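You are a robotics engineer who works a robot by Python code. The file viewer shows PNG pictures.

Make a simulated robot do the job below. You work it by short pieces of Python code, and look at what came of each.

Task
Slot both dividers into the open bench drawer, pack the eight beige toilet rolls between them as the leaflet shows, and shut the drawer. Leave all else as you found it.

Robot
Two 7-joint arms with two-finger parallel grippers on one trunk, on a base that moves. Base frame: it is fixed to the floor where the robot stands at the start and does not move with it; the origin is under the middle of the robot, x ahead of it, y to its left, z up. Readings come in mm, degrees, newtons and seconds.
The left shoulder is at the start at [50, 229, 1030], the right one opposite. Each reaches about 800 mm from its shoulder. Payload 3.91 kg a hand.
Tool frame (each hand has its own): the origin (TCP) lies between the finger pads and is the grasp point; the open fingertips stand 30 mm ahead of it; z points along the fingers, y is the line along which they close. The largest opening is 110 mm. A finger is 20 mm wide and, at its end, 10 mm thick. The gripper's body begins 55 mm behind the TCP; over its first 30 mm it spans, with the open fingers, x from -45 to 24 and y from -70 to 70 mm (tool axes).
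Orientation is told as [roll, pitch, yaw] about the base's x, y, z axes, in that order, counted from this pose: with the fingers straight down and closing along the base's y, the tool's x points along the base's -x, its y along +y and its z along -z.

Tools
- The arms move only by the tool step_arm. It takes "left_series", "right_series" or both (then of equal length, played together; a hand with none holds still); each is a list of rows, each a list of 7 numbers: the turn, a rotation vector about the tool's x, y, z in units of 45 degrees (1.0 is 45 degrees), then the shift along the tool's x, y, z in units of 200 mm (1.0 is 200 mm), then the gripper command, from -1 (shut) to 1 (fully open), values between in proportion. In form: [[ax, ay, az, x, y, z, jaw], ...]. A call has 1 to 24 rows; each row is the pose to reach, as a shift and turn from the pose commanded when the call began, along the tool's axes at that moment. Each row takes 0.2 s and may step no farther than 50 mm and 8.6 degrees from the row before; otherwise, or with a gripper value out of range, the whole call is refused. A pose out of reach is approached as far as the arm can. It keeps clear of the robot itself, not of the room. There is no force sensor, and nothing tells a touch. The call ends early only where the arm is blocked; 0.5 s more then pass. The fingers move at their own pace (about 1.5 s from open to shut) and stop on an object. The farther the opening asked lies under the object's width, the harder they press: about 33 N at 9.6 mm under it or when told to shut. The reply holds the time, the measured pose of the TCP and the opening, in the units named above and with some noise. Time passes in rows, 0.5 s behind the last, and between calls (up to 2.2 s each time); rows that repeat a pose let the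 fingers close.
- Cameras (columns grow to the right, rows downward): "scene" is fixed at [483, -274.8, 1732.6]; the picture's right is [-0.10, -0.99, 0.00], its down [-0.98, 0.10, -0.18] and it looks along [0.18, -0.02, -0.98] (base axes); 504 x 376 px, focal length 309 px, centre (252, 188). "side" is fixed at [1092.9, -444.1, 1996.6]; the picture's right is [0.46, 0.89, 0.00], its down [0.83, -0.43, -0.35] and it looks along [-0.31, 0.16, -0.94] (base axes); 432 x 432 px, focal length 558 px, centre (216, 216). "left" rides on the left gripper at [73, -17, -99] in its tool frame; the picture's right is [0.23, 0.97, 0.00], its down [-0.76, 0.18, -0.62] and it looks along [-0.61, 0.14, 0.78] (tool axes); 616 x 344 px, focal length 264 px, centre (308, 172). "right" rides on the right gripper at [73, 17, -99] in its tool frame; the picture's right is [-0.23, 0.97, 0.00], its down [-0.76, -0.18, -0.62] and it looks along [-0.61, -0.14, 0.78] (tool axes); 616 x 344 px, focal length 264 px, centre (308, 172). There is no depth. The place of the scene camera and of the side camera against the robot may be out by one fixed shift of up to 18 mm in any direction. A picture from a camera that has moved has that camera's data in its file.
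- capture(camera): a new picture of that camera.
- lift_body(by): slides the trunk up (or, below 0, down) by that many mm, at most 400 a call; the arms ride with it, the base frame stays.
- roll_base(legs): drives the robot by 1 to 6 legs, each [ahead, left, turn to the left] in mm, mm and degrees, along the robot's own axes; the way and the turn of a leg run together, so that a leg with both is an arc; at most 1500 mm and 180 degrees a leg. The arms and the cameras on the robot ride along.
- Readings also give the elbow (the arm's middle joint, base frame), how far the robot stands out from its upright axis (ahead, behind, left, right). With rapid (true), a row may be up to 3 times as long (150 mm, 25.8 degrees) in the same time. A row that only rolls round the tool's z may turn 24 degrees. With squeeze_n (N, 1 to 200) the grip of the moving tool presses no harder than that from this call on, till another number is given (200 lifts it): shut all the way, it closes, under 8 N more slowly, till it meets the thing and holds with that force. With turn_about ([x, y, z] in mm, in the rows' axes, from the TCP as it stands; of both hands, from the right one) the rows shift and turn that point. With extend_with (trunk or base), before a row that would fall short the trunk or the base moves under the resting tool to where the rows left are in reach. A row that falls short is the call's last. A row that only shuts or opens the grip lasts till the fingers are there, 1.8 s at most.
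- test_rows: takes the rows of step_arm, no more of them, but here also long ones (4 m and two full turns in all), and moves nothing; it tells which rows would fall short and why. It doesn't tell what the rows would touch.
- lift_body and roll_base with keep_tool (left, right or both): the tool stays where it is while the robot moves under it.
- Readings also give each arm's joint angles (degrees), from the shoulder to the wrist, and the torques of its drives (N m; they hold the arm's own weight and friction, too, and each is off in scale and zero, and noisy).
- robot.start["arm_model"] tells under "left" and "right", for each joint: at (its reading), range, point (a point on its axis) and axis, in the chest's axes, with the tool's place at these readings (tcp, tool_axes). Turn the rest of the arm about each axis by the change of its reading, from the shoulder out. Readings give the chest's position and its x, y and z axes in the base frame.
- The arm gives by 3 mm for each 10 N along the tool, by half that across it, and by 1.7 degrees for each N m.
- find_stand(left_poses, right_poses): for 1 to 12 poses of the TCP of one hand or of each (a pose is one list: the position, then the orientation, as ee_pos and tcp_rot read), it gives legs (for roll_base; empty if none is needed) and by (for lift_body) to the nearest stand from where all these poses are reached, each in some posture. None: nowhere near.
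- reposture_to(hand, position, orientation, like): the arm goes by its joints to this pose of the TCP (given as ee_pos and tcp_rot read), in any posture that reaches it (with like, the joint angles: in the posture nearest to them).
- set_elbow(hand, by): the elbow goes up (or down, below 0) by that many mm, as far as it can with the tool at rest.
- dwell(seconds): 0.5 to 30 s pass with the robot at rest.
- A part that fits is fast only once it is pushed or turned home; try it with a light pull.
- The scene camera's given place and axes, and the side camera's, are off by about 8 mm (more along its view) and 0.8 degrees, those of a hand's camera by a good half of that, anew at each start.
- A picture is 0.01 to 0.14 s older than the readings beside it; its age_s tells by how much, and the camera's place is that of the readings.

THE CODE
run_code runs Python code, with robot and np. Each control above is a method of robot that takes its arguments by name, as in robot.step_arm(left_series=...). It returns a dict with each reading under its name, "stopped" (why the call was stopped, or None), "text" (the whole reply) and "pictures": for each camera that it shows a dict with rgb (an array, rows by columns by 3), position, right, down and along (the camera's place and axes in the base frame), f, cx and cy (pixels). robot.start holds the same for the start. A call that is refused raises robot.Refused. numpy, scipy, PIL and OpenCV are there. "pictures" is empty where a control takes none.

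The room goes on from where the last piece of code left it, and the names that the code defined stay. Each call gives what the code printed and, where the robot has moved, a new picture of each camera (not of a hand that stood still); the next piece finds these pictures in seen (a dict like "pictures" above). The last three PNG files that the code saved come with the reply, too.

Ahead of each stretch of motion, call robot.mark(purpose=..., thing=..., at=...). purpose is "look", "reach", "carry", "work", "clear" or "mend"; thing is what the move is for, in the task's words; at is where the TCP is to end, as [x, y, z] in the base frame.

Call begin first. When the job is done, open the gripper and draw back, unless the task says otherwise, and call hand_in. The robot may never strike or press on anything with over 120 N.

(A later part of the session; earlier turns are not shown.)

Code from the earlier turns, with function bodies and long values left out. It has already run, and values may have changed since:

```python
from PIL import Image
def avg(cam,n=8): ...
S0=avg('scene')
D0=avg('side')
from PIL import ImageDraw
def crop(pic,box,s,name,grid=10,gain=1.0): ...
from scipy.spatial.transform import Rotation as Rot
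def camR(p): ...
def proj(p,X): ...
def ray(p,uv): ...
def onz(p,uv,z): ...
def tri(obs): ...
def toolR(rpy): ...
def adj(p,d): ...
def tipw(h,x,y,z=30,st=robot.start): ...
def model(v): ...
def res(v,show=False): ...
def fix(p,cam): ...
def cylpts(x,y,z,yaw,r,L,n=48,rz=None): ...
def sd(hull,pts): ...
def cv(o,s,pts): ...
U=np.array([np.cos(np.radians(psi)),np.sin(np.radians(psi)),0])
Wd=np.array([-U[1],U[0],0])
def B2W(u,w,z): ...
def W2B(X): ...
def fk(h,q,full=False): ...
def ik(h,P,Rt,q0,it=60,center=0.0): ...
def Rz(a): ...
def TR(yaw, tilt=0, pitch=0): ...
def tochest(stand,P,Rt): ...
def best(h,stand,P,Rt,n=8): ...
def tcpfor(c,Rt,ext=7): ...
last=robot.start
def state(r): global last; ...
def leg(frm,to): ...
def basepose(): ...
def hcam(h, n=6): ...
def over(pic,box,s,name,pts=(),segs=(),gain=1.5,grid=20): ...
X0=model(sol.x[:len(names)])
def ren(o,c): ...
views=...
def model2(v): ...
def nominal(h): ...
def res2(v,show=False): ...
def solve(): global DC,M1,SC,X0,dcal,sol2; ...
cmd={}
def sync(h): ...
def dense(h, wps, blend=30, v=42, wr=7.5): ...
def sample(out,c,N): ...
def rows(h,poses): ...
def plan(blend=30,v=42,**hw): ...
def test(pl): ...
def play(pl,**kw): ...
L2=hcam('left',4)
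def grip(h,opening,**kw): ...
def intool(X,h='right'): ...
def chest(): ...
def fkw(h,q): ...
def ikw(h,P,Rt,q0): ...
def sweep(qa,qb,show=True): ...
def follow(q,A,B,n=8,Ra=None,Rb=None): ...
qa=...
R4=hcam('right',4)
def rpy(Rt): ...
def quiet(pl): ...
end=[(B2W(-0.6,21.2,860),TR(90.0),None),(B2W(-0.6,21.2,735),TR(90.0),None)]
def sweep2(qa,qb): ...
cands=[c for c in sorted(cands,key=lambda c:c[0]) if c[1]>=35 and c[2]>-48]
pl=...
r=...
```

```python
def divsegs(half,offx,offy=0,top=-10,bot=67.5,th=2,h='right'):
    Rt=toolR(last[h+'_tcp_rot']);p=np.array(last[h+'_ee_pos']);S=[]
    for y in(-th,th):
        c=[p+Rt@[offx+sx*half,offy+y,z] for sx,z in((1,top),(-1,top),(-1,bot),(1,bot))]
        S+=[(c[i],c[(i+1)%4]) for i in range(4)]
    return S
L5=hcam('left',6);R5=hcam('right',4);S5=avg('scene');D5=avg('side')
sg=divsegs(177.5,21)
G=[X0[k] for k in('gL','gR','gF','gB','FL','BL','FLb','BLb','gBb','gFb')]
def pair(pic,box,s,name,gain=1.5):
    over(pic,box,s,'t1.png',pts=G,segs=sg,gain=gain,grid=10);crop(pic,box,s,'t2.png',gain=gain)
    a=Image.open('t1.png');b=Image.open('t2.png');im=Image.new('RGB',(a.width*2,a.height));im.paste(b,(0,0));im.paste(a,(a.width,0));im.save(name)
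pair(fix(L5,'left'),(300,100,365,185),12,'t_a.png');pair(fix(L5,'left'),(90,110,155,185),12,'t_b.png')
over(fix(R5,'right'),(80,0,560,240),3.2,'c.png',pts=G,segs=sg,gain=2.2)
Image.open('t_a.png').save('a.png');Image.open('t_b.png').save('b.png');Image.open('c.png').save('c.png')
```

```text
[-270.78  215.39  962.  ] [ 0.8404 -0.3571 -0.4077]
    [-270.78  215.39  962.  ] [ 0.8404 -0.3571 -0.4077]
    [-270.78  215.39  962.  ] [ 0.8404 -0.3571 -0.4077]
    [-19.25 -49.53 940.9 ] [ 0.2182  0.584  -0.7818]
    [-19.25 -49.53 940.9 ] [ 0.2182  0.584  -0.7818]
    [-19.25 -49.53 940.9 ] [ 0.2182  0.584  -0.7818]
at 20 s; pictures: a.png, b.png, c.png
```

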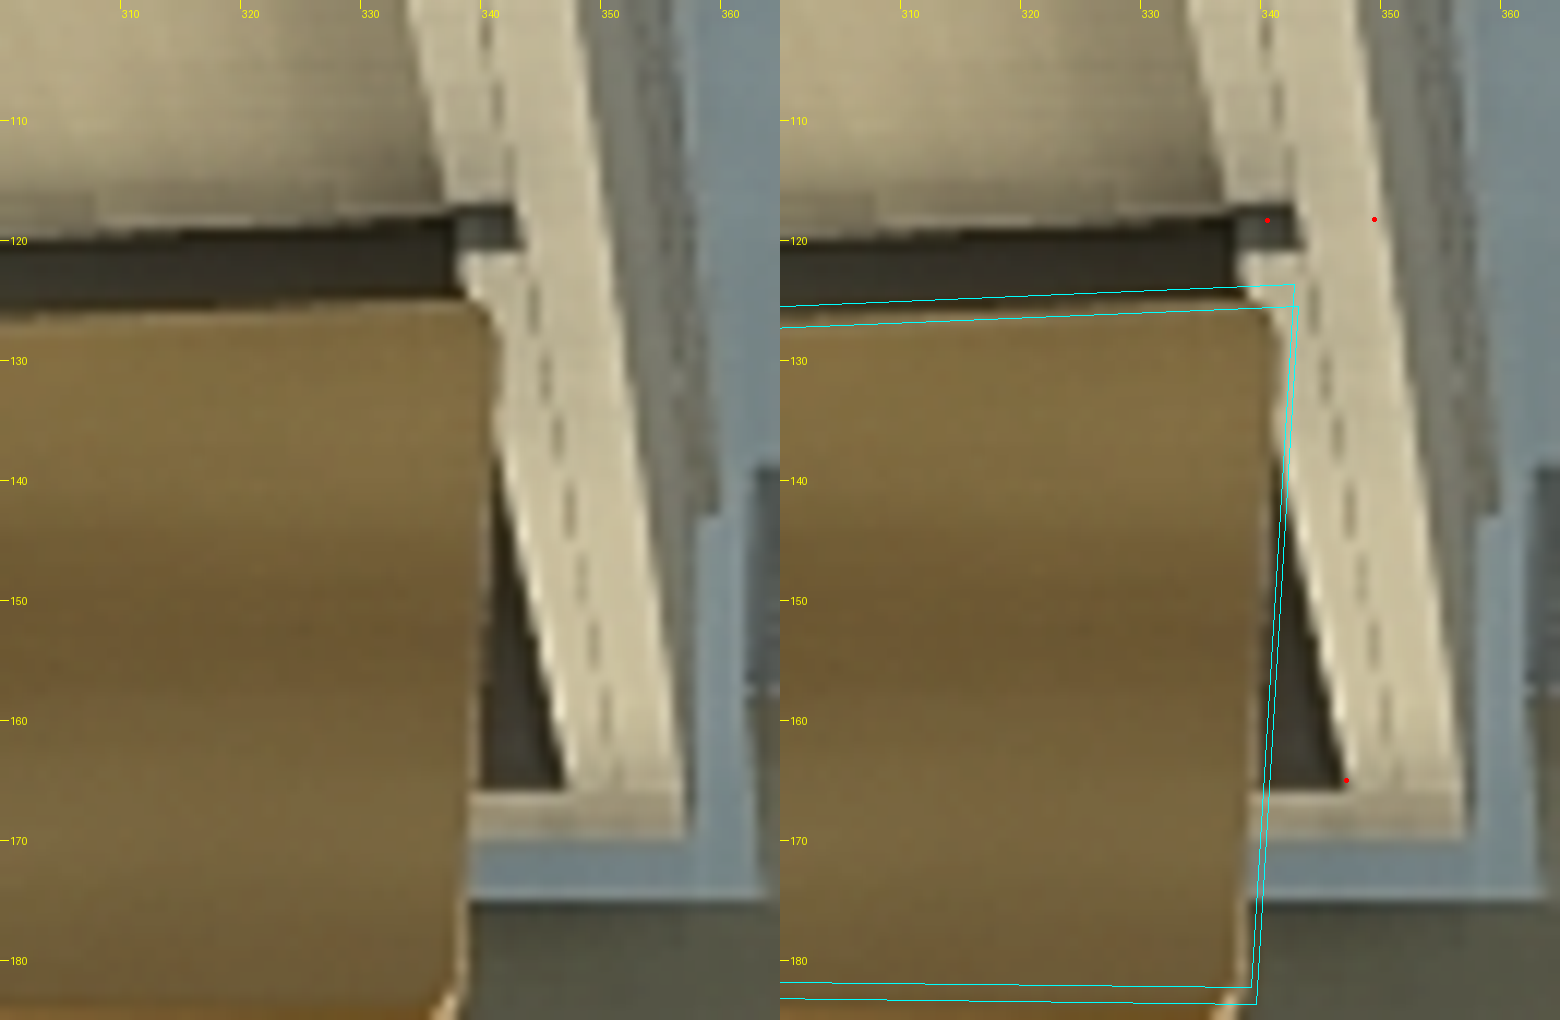

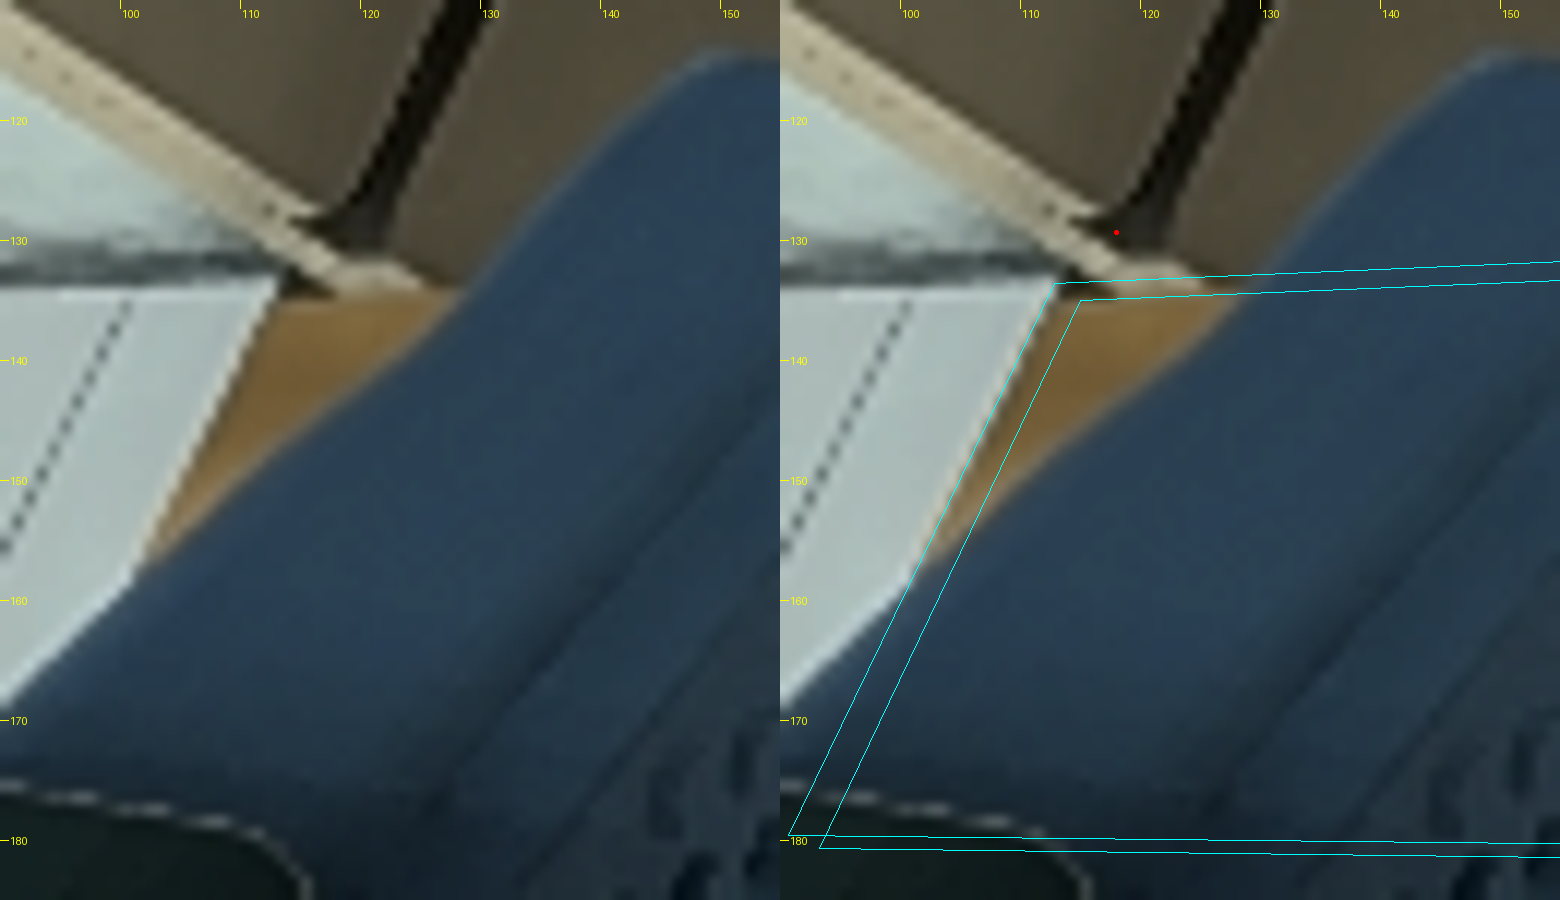

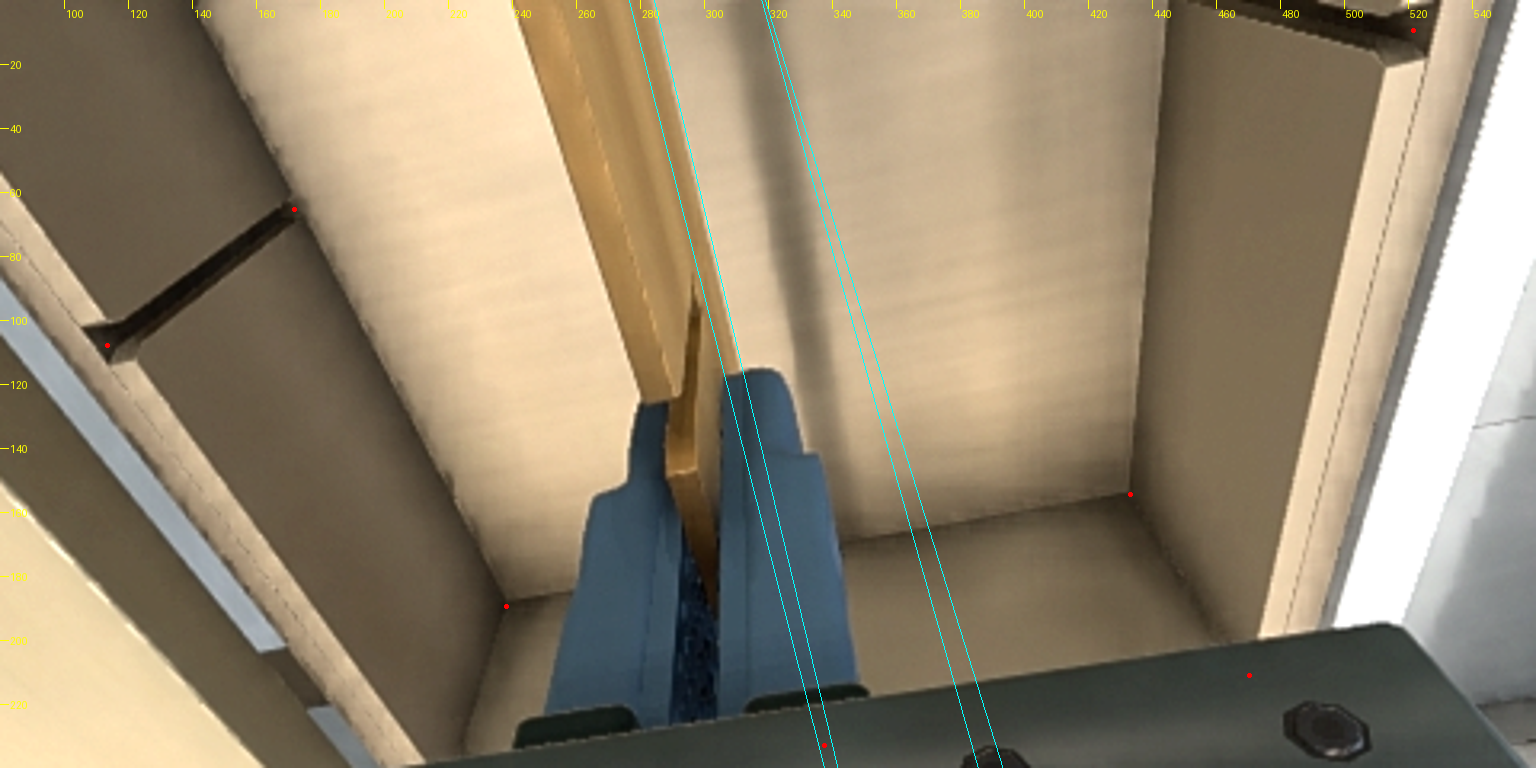

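```python
robot.mark(purpose='work',thing='long divider',at=B2W(-1,21.6,733).round().tolist())
r=play(plan(right=[(B2W(0.3,20.3,835),TR(90.05),None,6),(B2W(0.3,20.3,818),TR(90.05),None,8)],blend=3))
L6=hcam('left',3)
sg=divsegs(177.2,21.3,bot=66.7)
pair(fix(L6,'left'),(300,90,365,175),12,'a.png');pair(fix(L6,'left'),(90,100,155,175),12,'b.png')
Image.open('a.png').save('a.png');Image.open('b.png').save('b.png')
```

```text
t 21.3 stop None base [-357. -299.] 43.6 chest z 1093.6
  left [-161.1  184.7  909.7] [  0.1 -28.  -24.8] grip 110.0 q [64.5, 59.3, -60.8, 106.5, 91.5, -74.8, -25.8] elb [-538.  199. 1030.]
  right [ -0.8  24.2 820.9] [ 0.1  0.4 89.8] grip 3.4 q [72.3, 12.8, -80.4, 81.0, 72.3, -93.0, 20.1] elb [  83. -262. 1006.]
  err right [-1.1  3.9  2.9] [-0.4   0.1  -0.21]
    [-270.41  216.45  961.  ] [ 0.8397 -0.3586 -0.4078]
    [-270.41  216.45  961.  ] [ 0.8397 -0.3586 -0.4078]
    [-270.41  216.45  961.  ] [ 0.8397 -0.3586 -0.4078]
at 21 s; pictures: scene, right, side, t2.png, a.png, b.png
```

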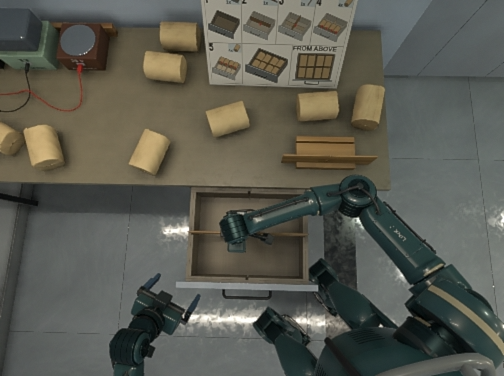

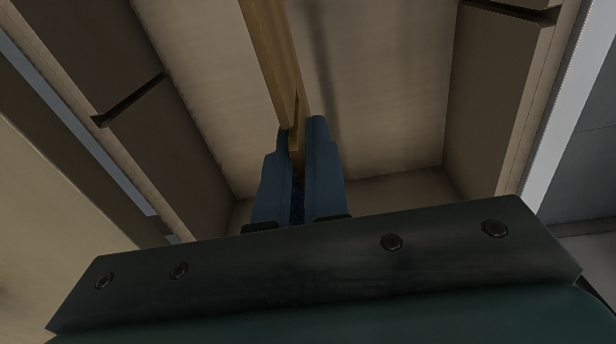

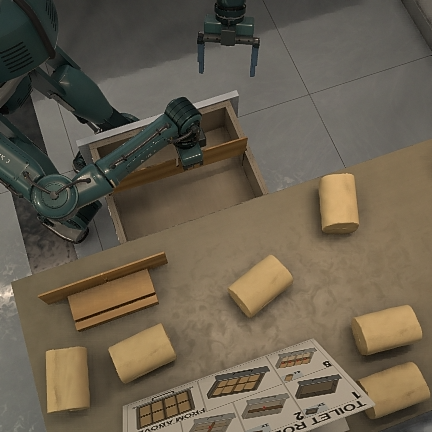

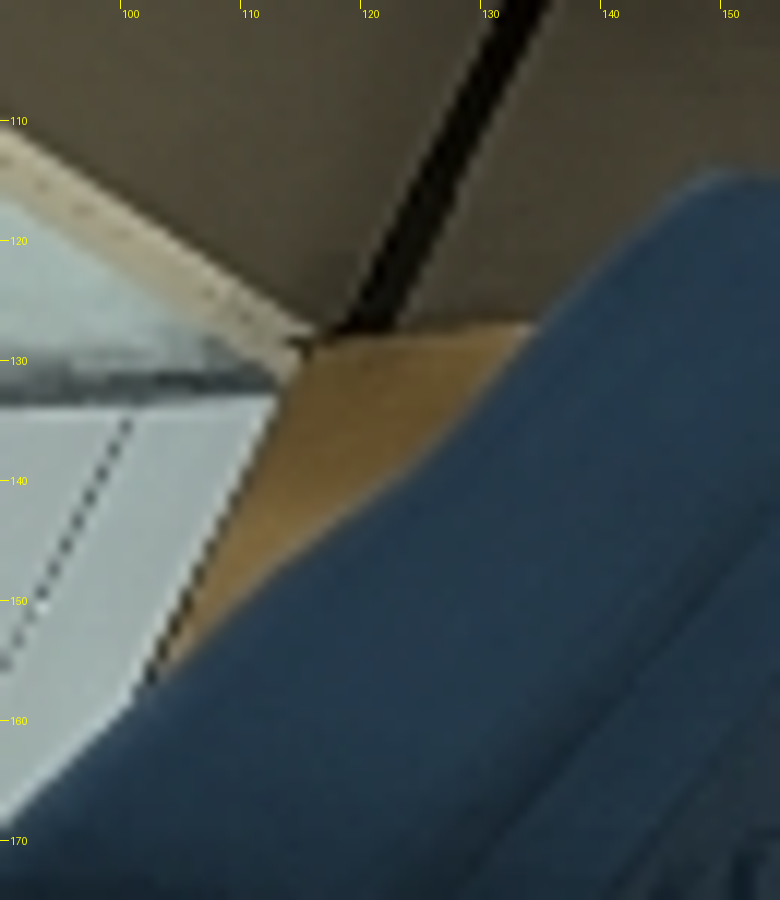

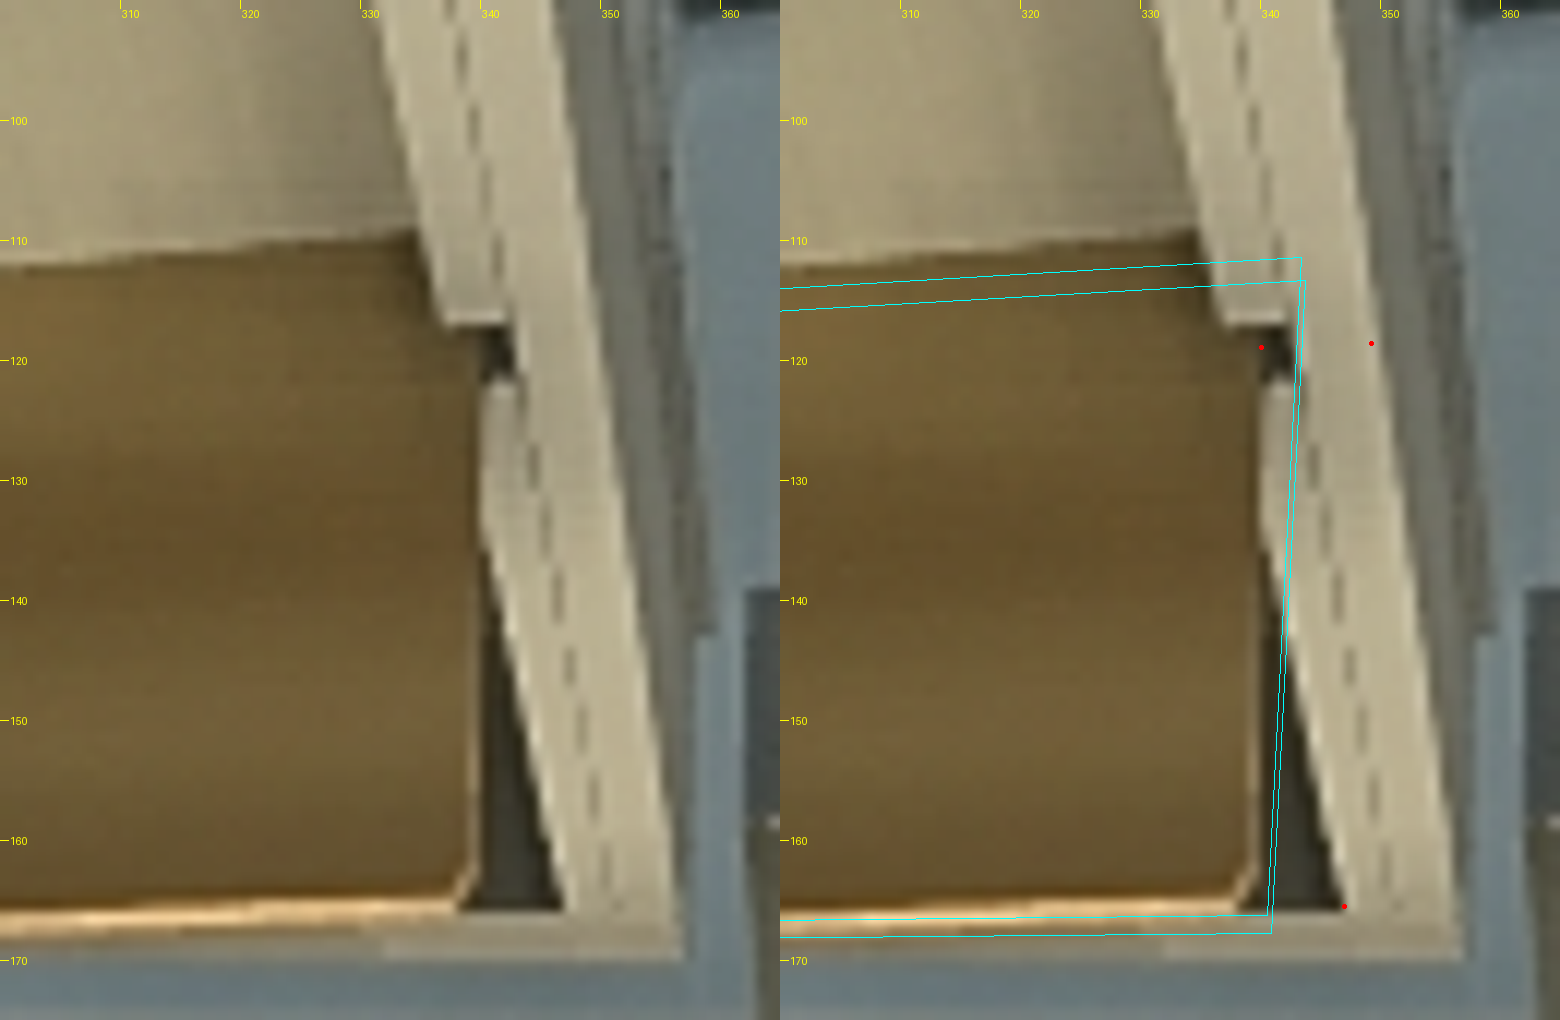

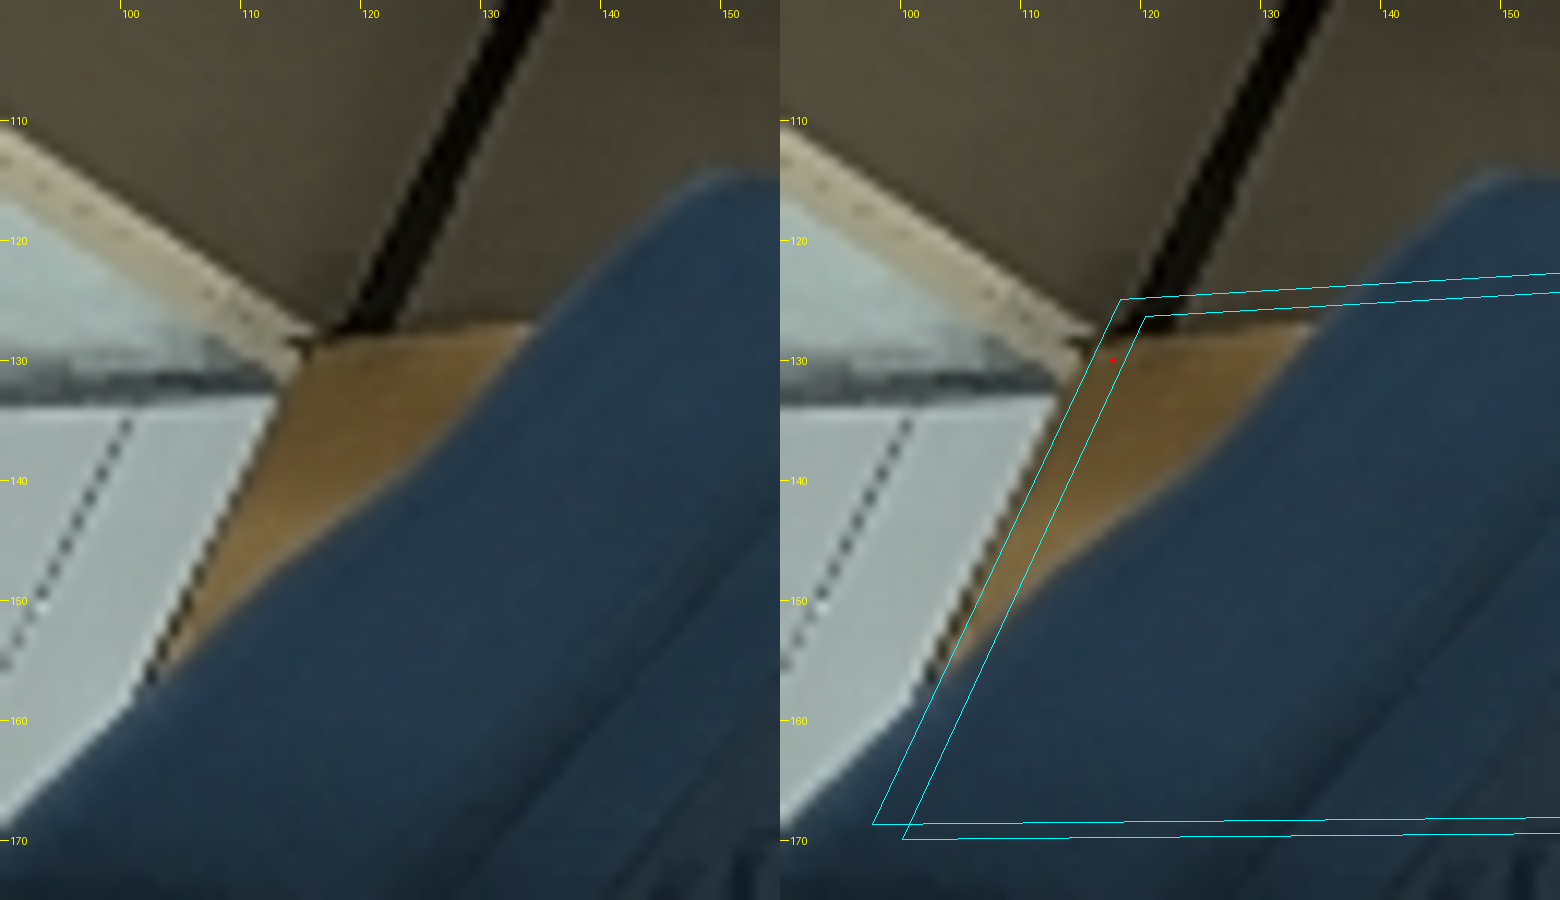

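```python
S6=avg('scene');D6=avg('side');R6=hcam('right',3)
def tri3(pics,box,s,name,gain=1.5,pts=None,segs=None):
    ims=[]
    for p in pics:
        over(p,box,s,'/tmp/t.png',pts=pts or [],segs=segs or [],gain=gain,grid=10); ims.append(Image.open('/tmp/t.png').copy())
    im=Image.new('RGB',(sum(i.width for i in ims),ims[0].height));x=0
    for i in ims: im.paste(i,(x,0));x+=i.width
    im.save(name)
tri3([fix(p,'scene') for p in(S0,S5,S6)],(280,220,315,250),14,'a.png')
tri3([fix(p,'side') for p in(D0,D5,D6)],(95,165,135,205),12,'b.png')
tri3([fix(p,'right') for p in(R5,R6)],(230,0,350,200),6,'c.png',gain=2.2)
print(last['right_joint torques'])
```

```text
[-17.03 -49.54 921.3 ] [ 0.2159  0.5781 -0.7868]
    [-17.03 -49.54 921.3 ] [ 0.2159  0.5781 -0.7868]
    [-17.03 -49.54 921.3 ] [ 0.2159  0.5781 -0.7868]
[10.83, 1.08, 2.77, 0.96, 0.22, -1.08, 0.05]
at 21 s; pictures: b.png, t.png, c.png
```

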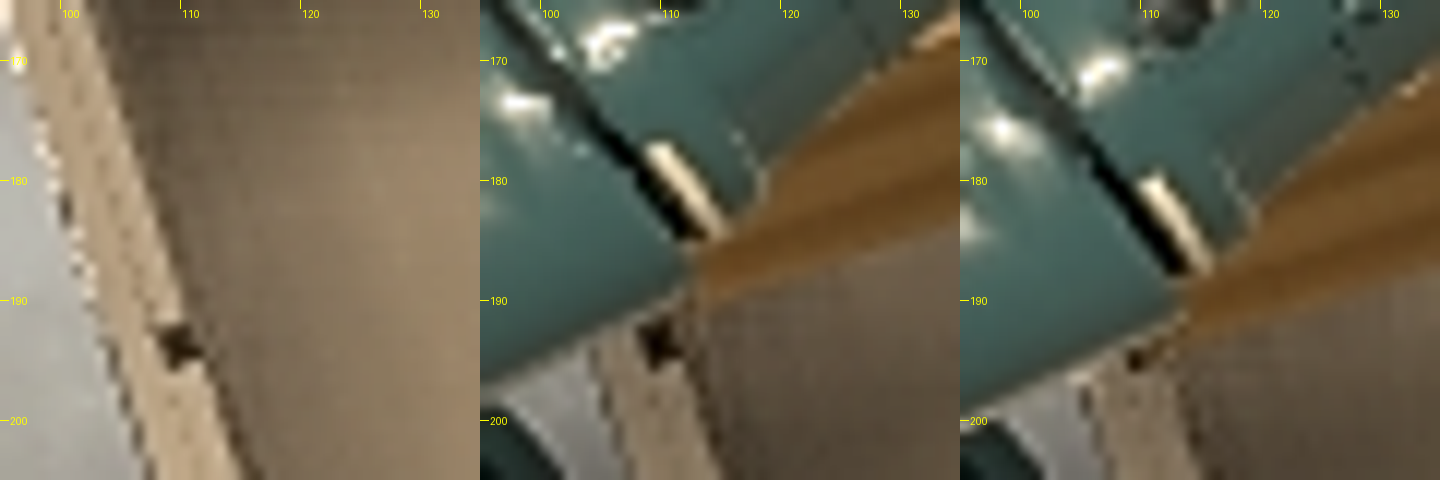

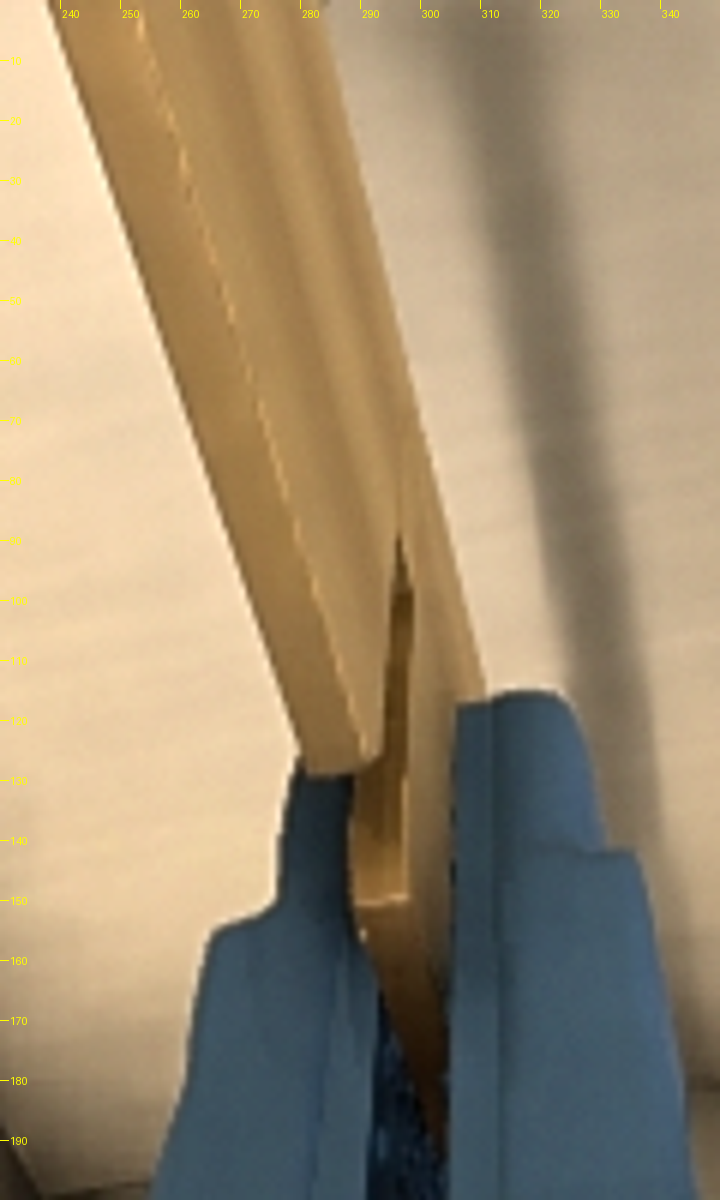

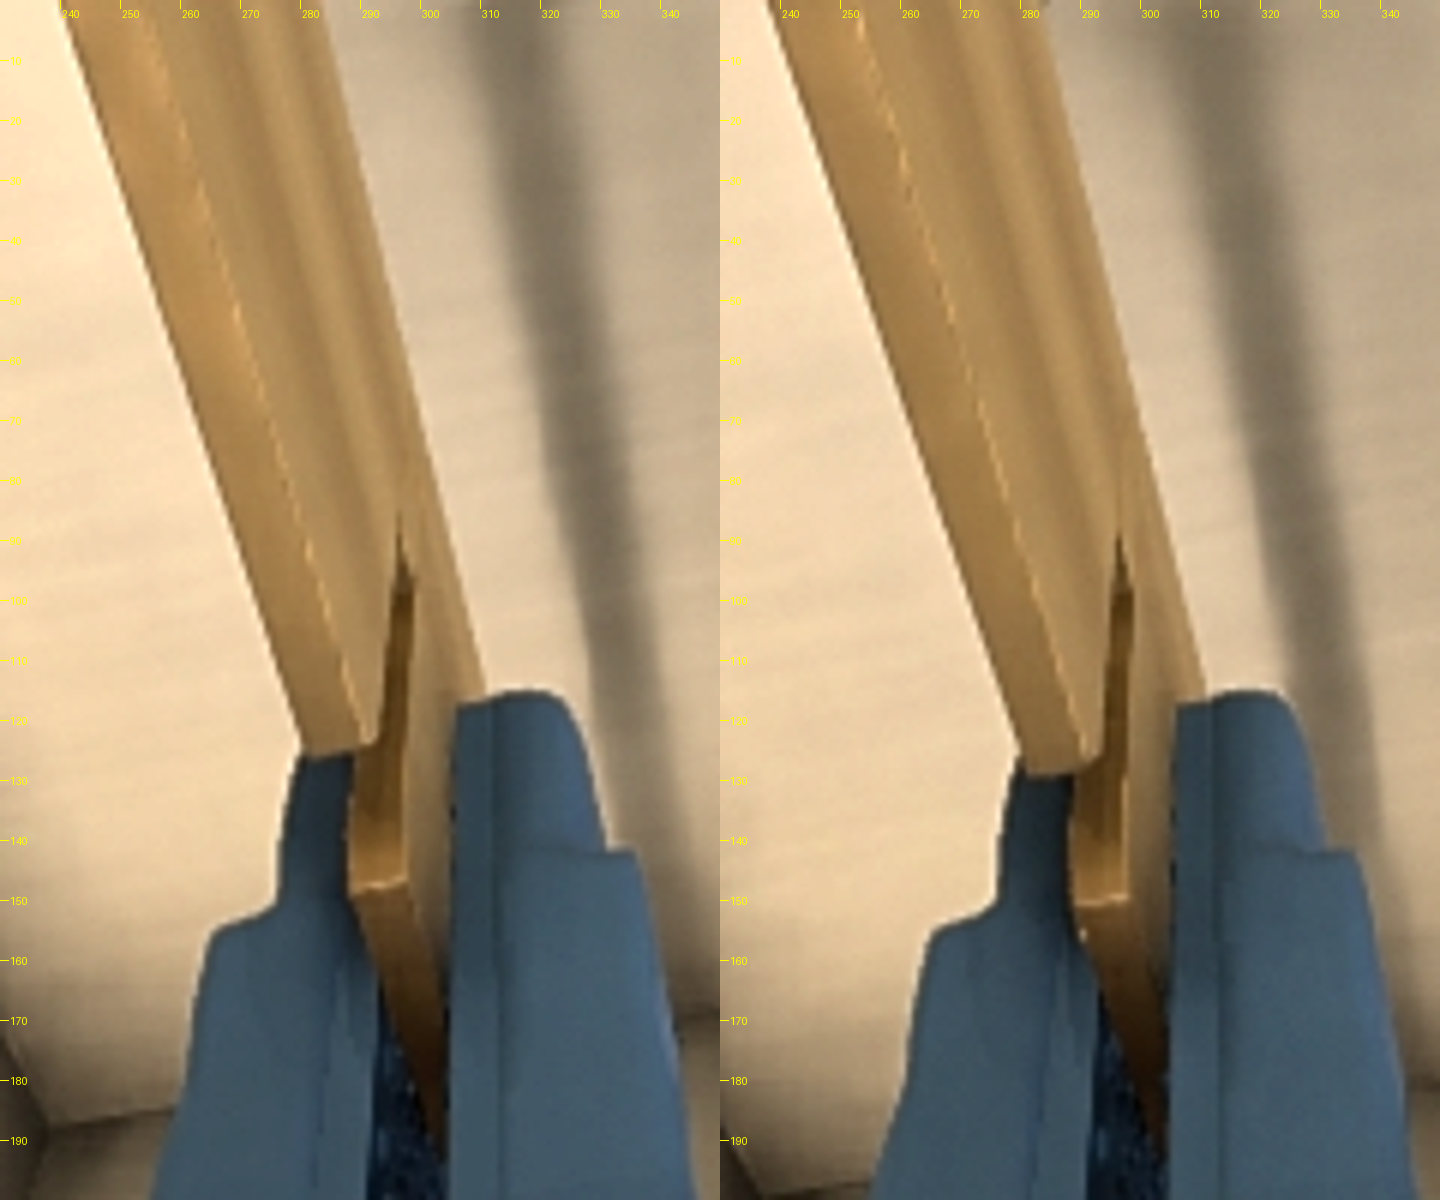

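```python
def crop(pic,box,s,name=None,grid=10,gain=1.0):
    im=Image.fromarray(np.clip(pic['rgb']*gain,0,255).astype(np.uint8)).crop(box)
    im=im.resize((int(im.width*s),int(im.height*s)),Image.BICUBIC); d=ImageDraw.Draw(im)
    if grid:
        for x in range((box[0]//grid+1)*grid,box[2],grid):
            d.line([((x-box[0])*s,0),((x-box[0])*s,8)],fill=(255,255,0)); d.text(((x-box[0])*s+2,8),str(x),fill=(255,255,0))
        for y in range((box[1]//grid+1)*grid,box[3],grid):
            d.line([(0,(y-box[1])*s),(8,(y-box[1])*s)],fill=(255,255,0)); d.text((10,(y-box[1])*s-5),str(y),fill=(255,255,0))
    if name: im.save(name)
    return im
def over(pic,box,s,name=None,pts=(),segs=(),gain=1.5,grid=20):
    im=crop(pic,box,s,None,grid=grid,gain=gain); d=ImageDraw.Draw(im)
    f=lambda X: tuple((proj(pic,X)-box[:2])*s)
    front=lambda X: (np.asarray(X)-pic['position'])@pic['along']>20
    for X in pts:
        if front(X): x,y=f(X); d.ellipse([x-2,y-2,x+2,y+2],fill=(255,0,0))
    for a,b in segs:
        P_=[a+(b-a)*t for t in np.linspace(0,1,12)]
        for a_,b_ in zip(P_,P_[1:]):
            if front(a_) and front(b_): d.line([f(a_),f(b_)],fill=(0,255,255))
    if name: im.save(name)
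    return im
def cat(ims,name):
    im=Image.new('RGB',(sum(i.width for i in ims),max(i.height for i in ims)));x=0
    for i in ims: im.paste(i,(x,0));x+=i.width
    im.save(name)
sg=divsegs(177.2,21.3,bot=66.7)
cat([over(fix(p,'scene'),(288,224,314,246),15,segs=s_,grid=10) for p,s_ in((S0,[]),(S5,[]),(S6,[]),(S6,sg))],'a.png')
cat([over(fix(p,'scene'),(182,221,208,243),15,segs=s_,grid=10) for p,s_ in((S0,[]),(S5,[]),(S6,[]),(S6,sg))],'b.png')
def mouth(k,z=763.3):
    c=X0[k]; a=U if k in('gL','gR') else Wd; b=Wd if k in('gL','gR') else U
    p=[c+a*i*4.7+b*j*3.7 for i,j in((1,1),(1,-1),(-1,-1),(-1,1))]; return [(p[i],p[(i+1)%4]) for i in range(4)]
cat([over(fix(p,'left'),(106,118,132,144),15,segs=s_,grid=10,gain=2) for p,s_ in((L2,[]),(L2,mouth('gR')),(L6,[]),(L6,mouth('gR')))],'c.png')
```

```text
at 21 s; pictures: a.png, b.png, c.png
```

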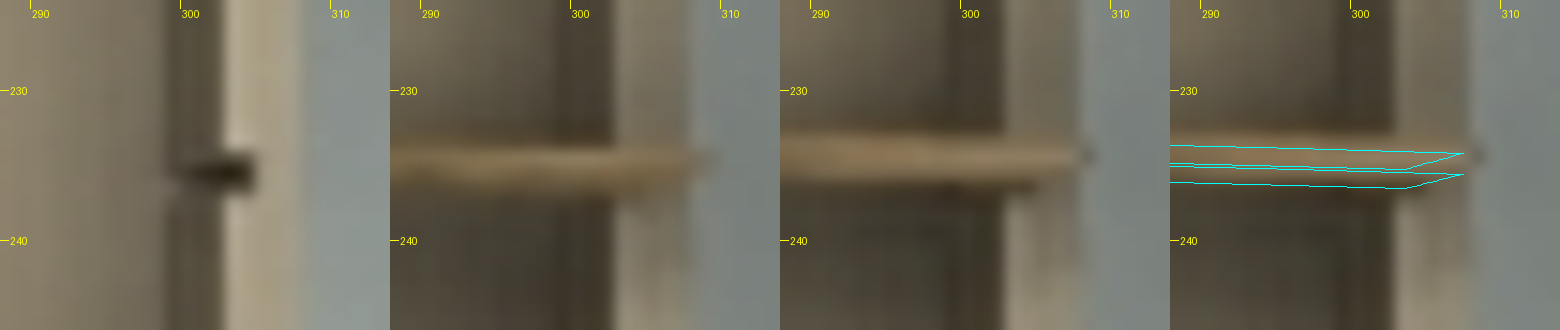

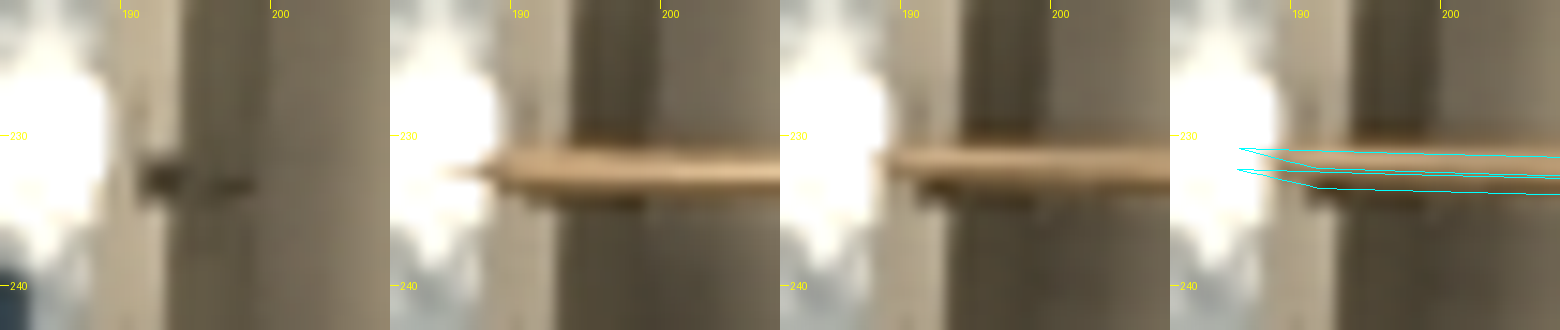

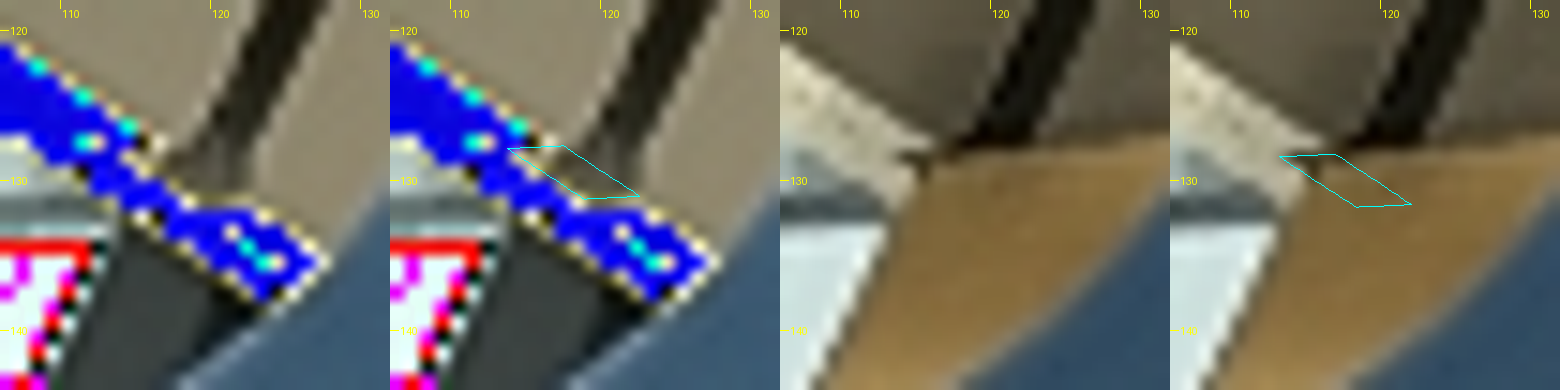

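```python
ms=mouth('gB')+mouth('gF')+[(X0['BLb'],X0['FLb']),(X0['BLb'],X0['BRb']),(X0['FLb'],X0['FRb']),(X0['FL'],X0['FR']),(X0['BL'],X0['BR'])]
cat([over(fix(R6,'right'),(80,60,250,210),5,segs=s_,gain=2.2,grid=10) for s_ in([],ms)],'a.png')
cat([over(fix(R6,'right'),(420,0,580,180),5,segs=s_,gain=2.2,grid=10) for s_ in([],ms)],'b.png')
cat([over(fix(R5,'right'),(80,50,250,200),5,segs=s_,gain=2.2,grid=10) for s_ in([],ms)],'c.png')
```

```text
at 21 s; pictures: a.png, b.png, c.png
```

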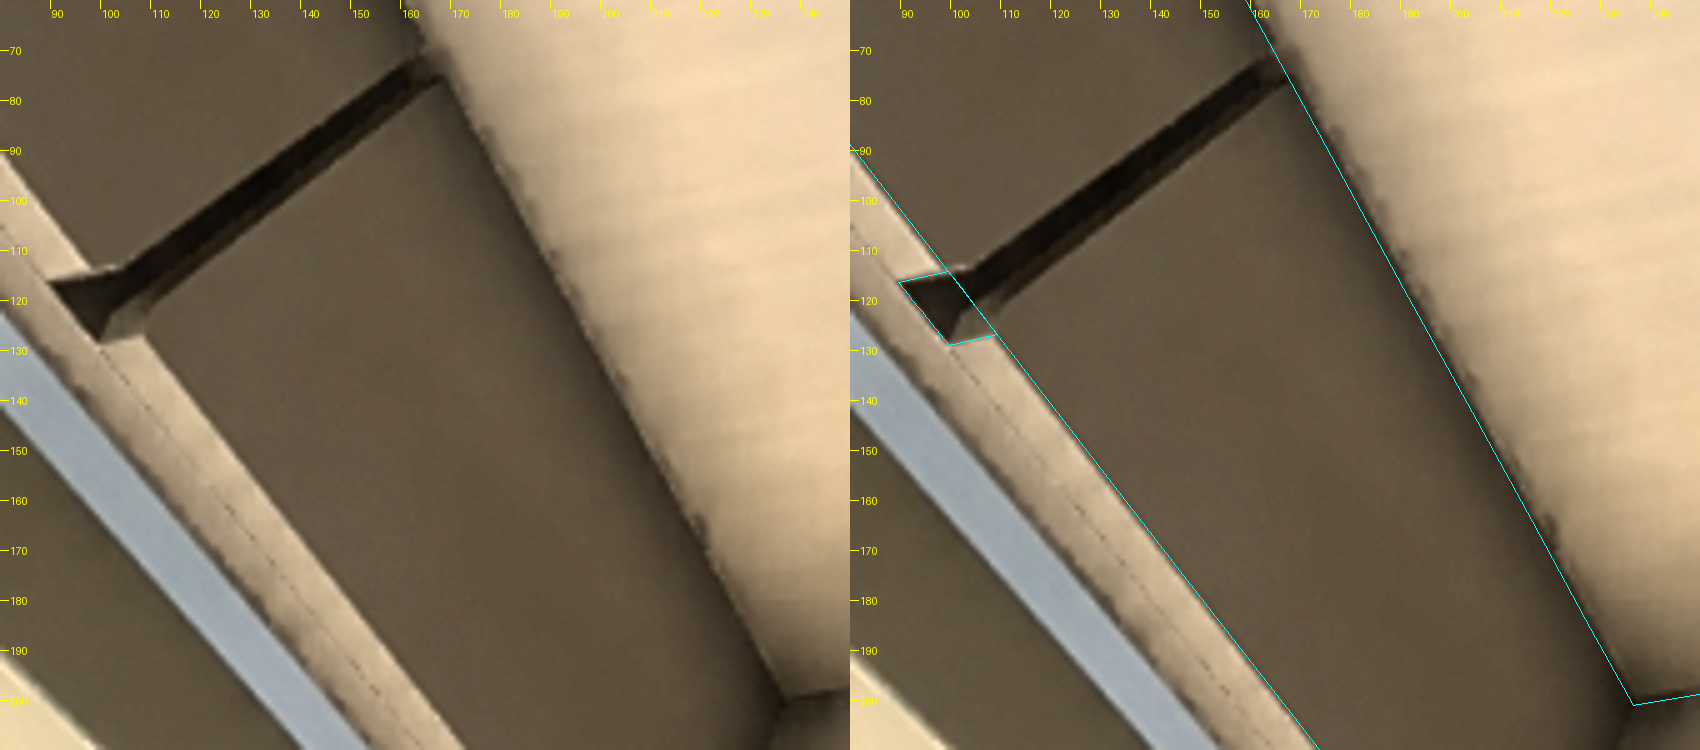

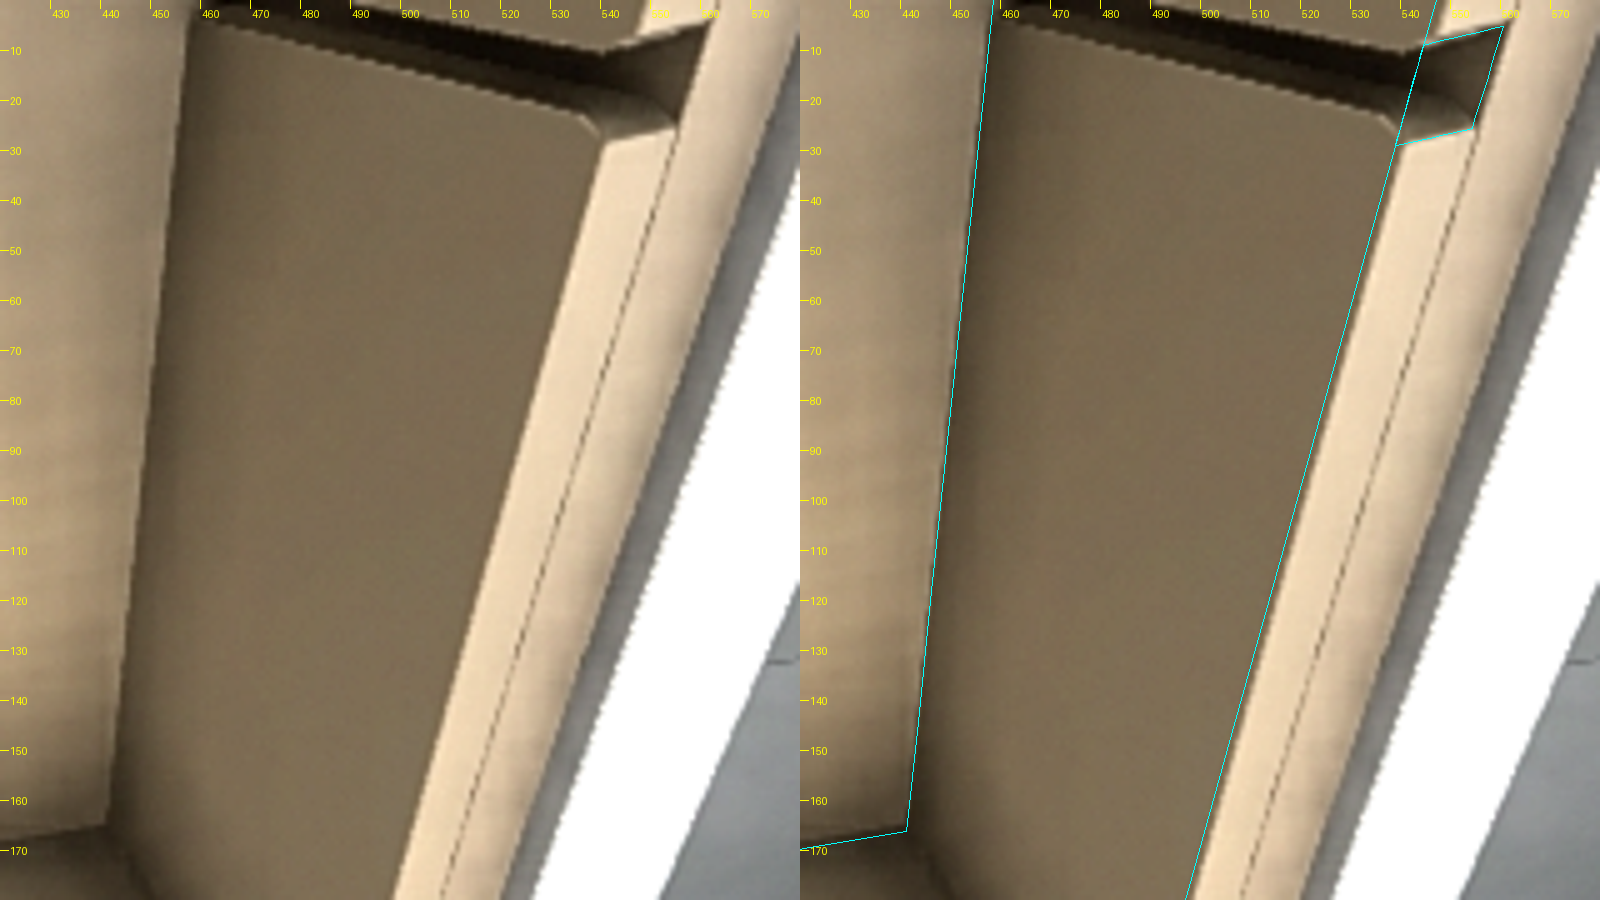

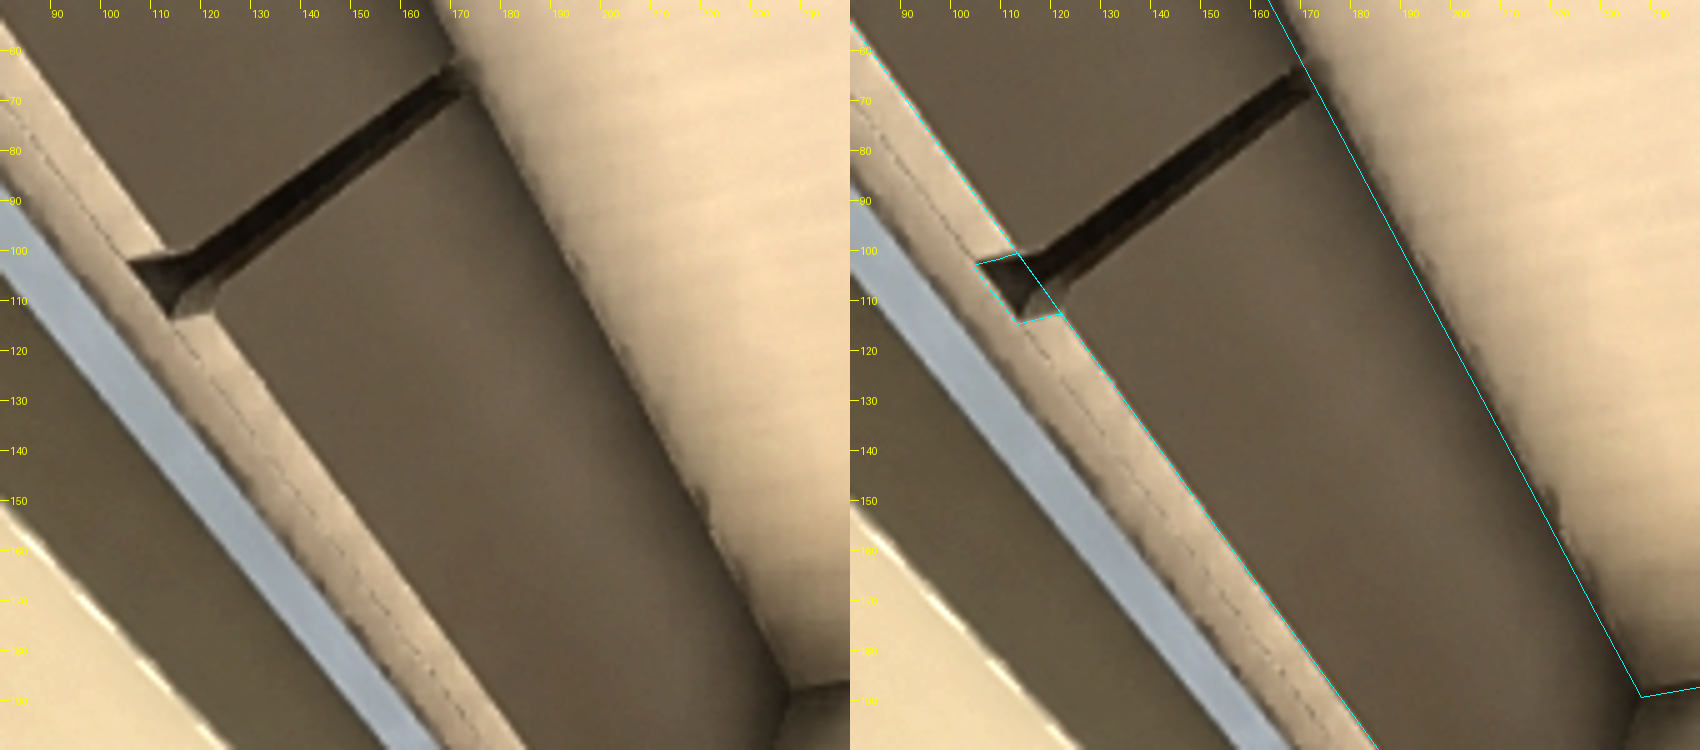

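```python
def RU(a): return Rot.from_rotvec(np.radians(a)*U).as_matrix()
def RW(a): return Rot.from_rotvec(np.radians(a)*Wd).as_matrix()
robot.mark(purpose='mend',thing='long divider',at=B2W(-2,24,822).round().tolist())
Rl=RU(1.3)@TR(90.1)
r=play(plan(right=[(B2W(-0.7,23.2,829),RU(0.5)@TR(90.1),None,7),(B2W(-0.7,22.7,829.5),Rl,None,2),(B2W(-0.7,22.7,820),Rl,None,4)],blend=0.3))
L7=hcam('left',3)
sg=divsegs(177.4,22.5,offy=-1.3,bot=66.7)
cat([over(fix(L7,'left'),(300,90,365,175),8,segs=s_,grid=10) for s_ in([],sg)]+[over(fix(L7,'left'),(95,100,150,185),8,segs=s_,grid=10) for s_ in([],)],'a.png')
print(last['right_joint torques'])
```

```text
t 23.0 stop None base [-357. -299.] 43.6 chest z 1090.3
  left [-161.   184.4  910.1] [  0.1 -28.  -24.8] grip 110.0 q [64.8, 59.3, -60.7, 106.6, 91.7, -75.2, -25.7] elb [-537.  199. 1027.]
  right [ -1.8  23.3 822.7] [-0.1 -0.7 90.1] grip 3.4 q [73.2, 13.5, -81.3, 82.4, 72.9, -91.6, 20.8] elb [  89. -269. 1004.]
  err right [-1.1  0.6  2.7] [-0.6  -0.1   0.04]
    [-270.27  216.16  961.5 ] [ 0.8396 -0.3585 -0.4081]
    [-270.27  216.16  961.5 ] [ 0.8396 -0.3585 -0.4081]
    [-270.27  216.16  961.5 ] [ 0.8396 -0.3585 -0.4081]
[11.82, 0.89, 3.89, 1.93, 0.25, -0.43, 0.06]
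at 23 s; pictures: scene, side, a.png
```

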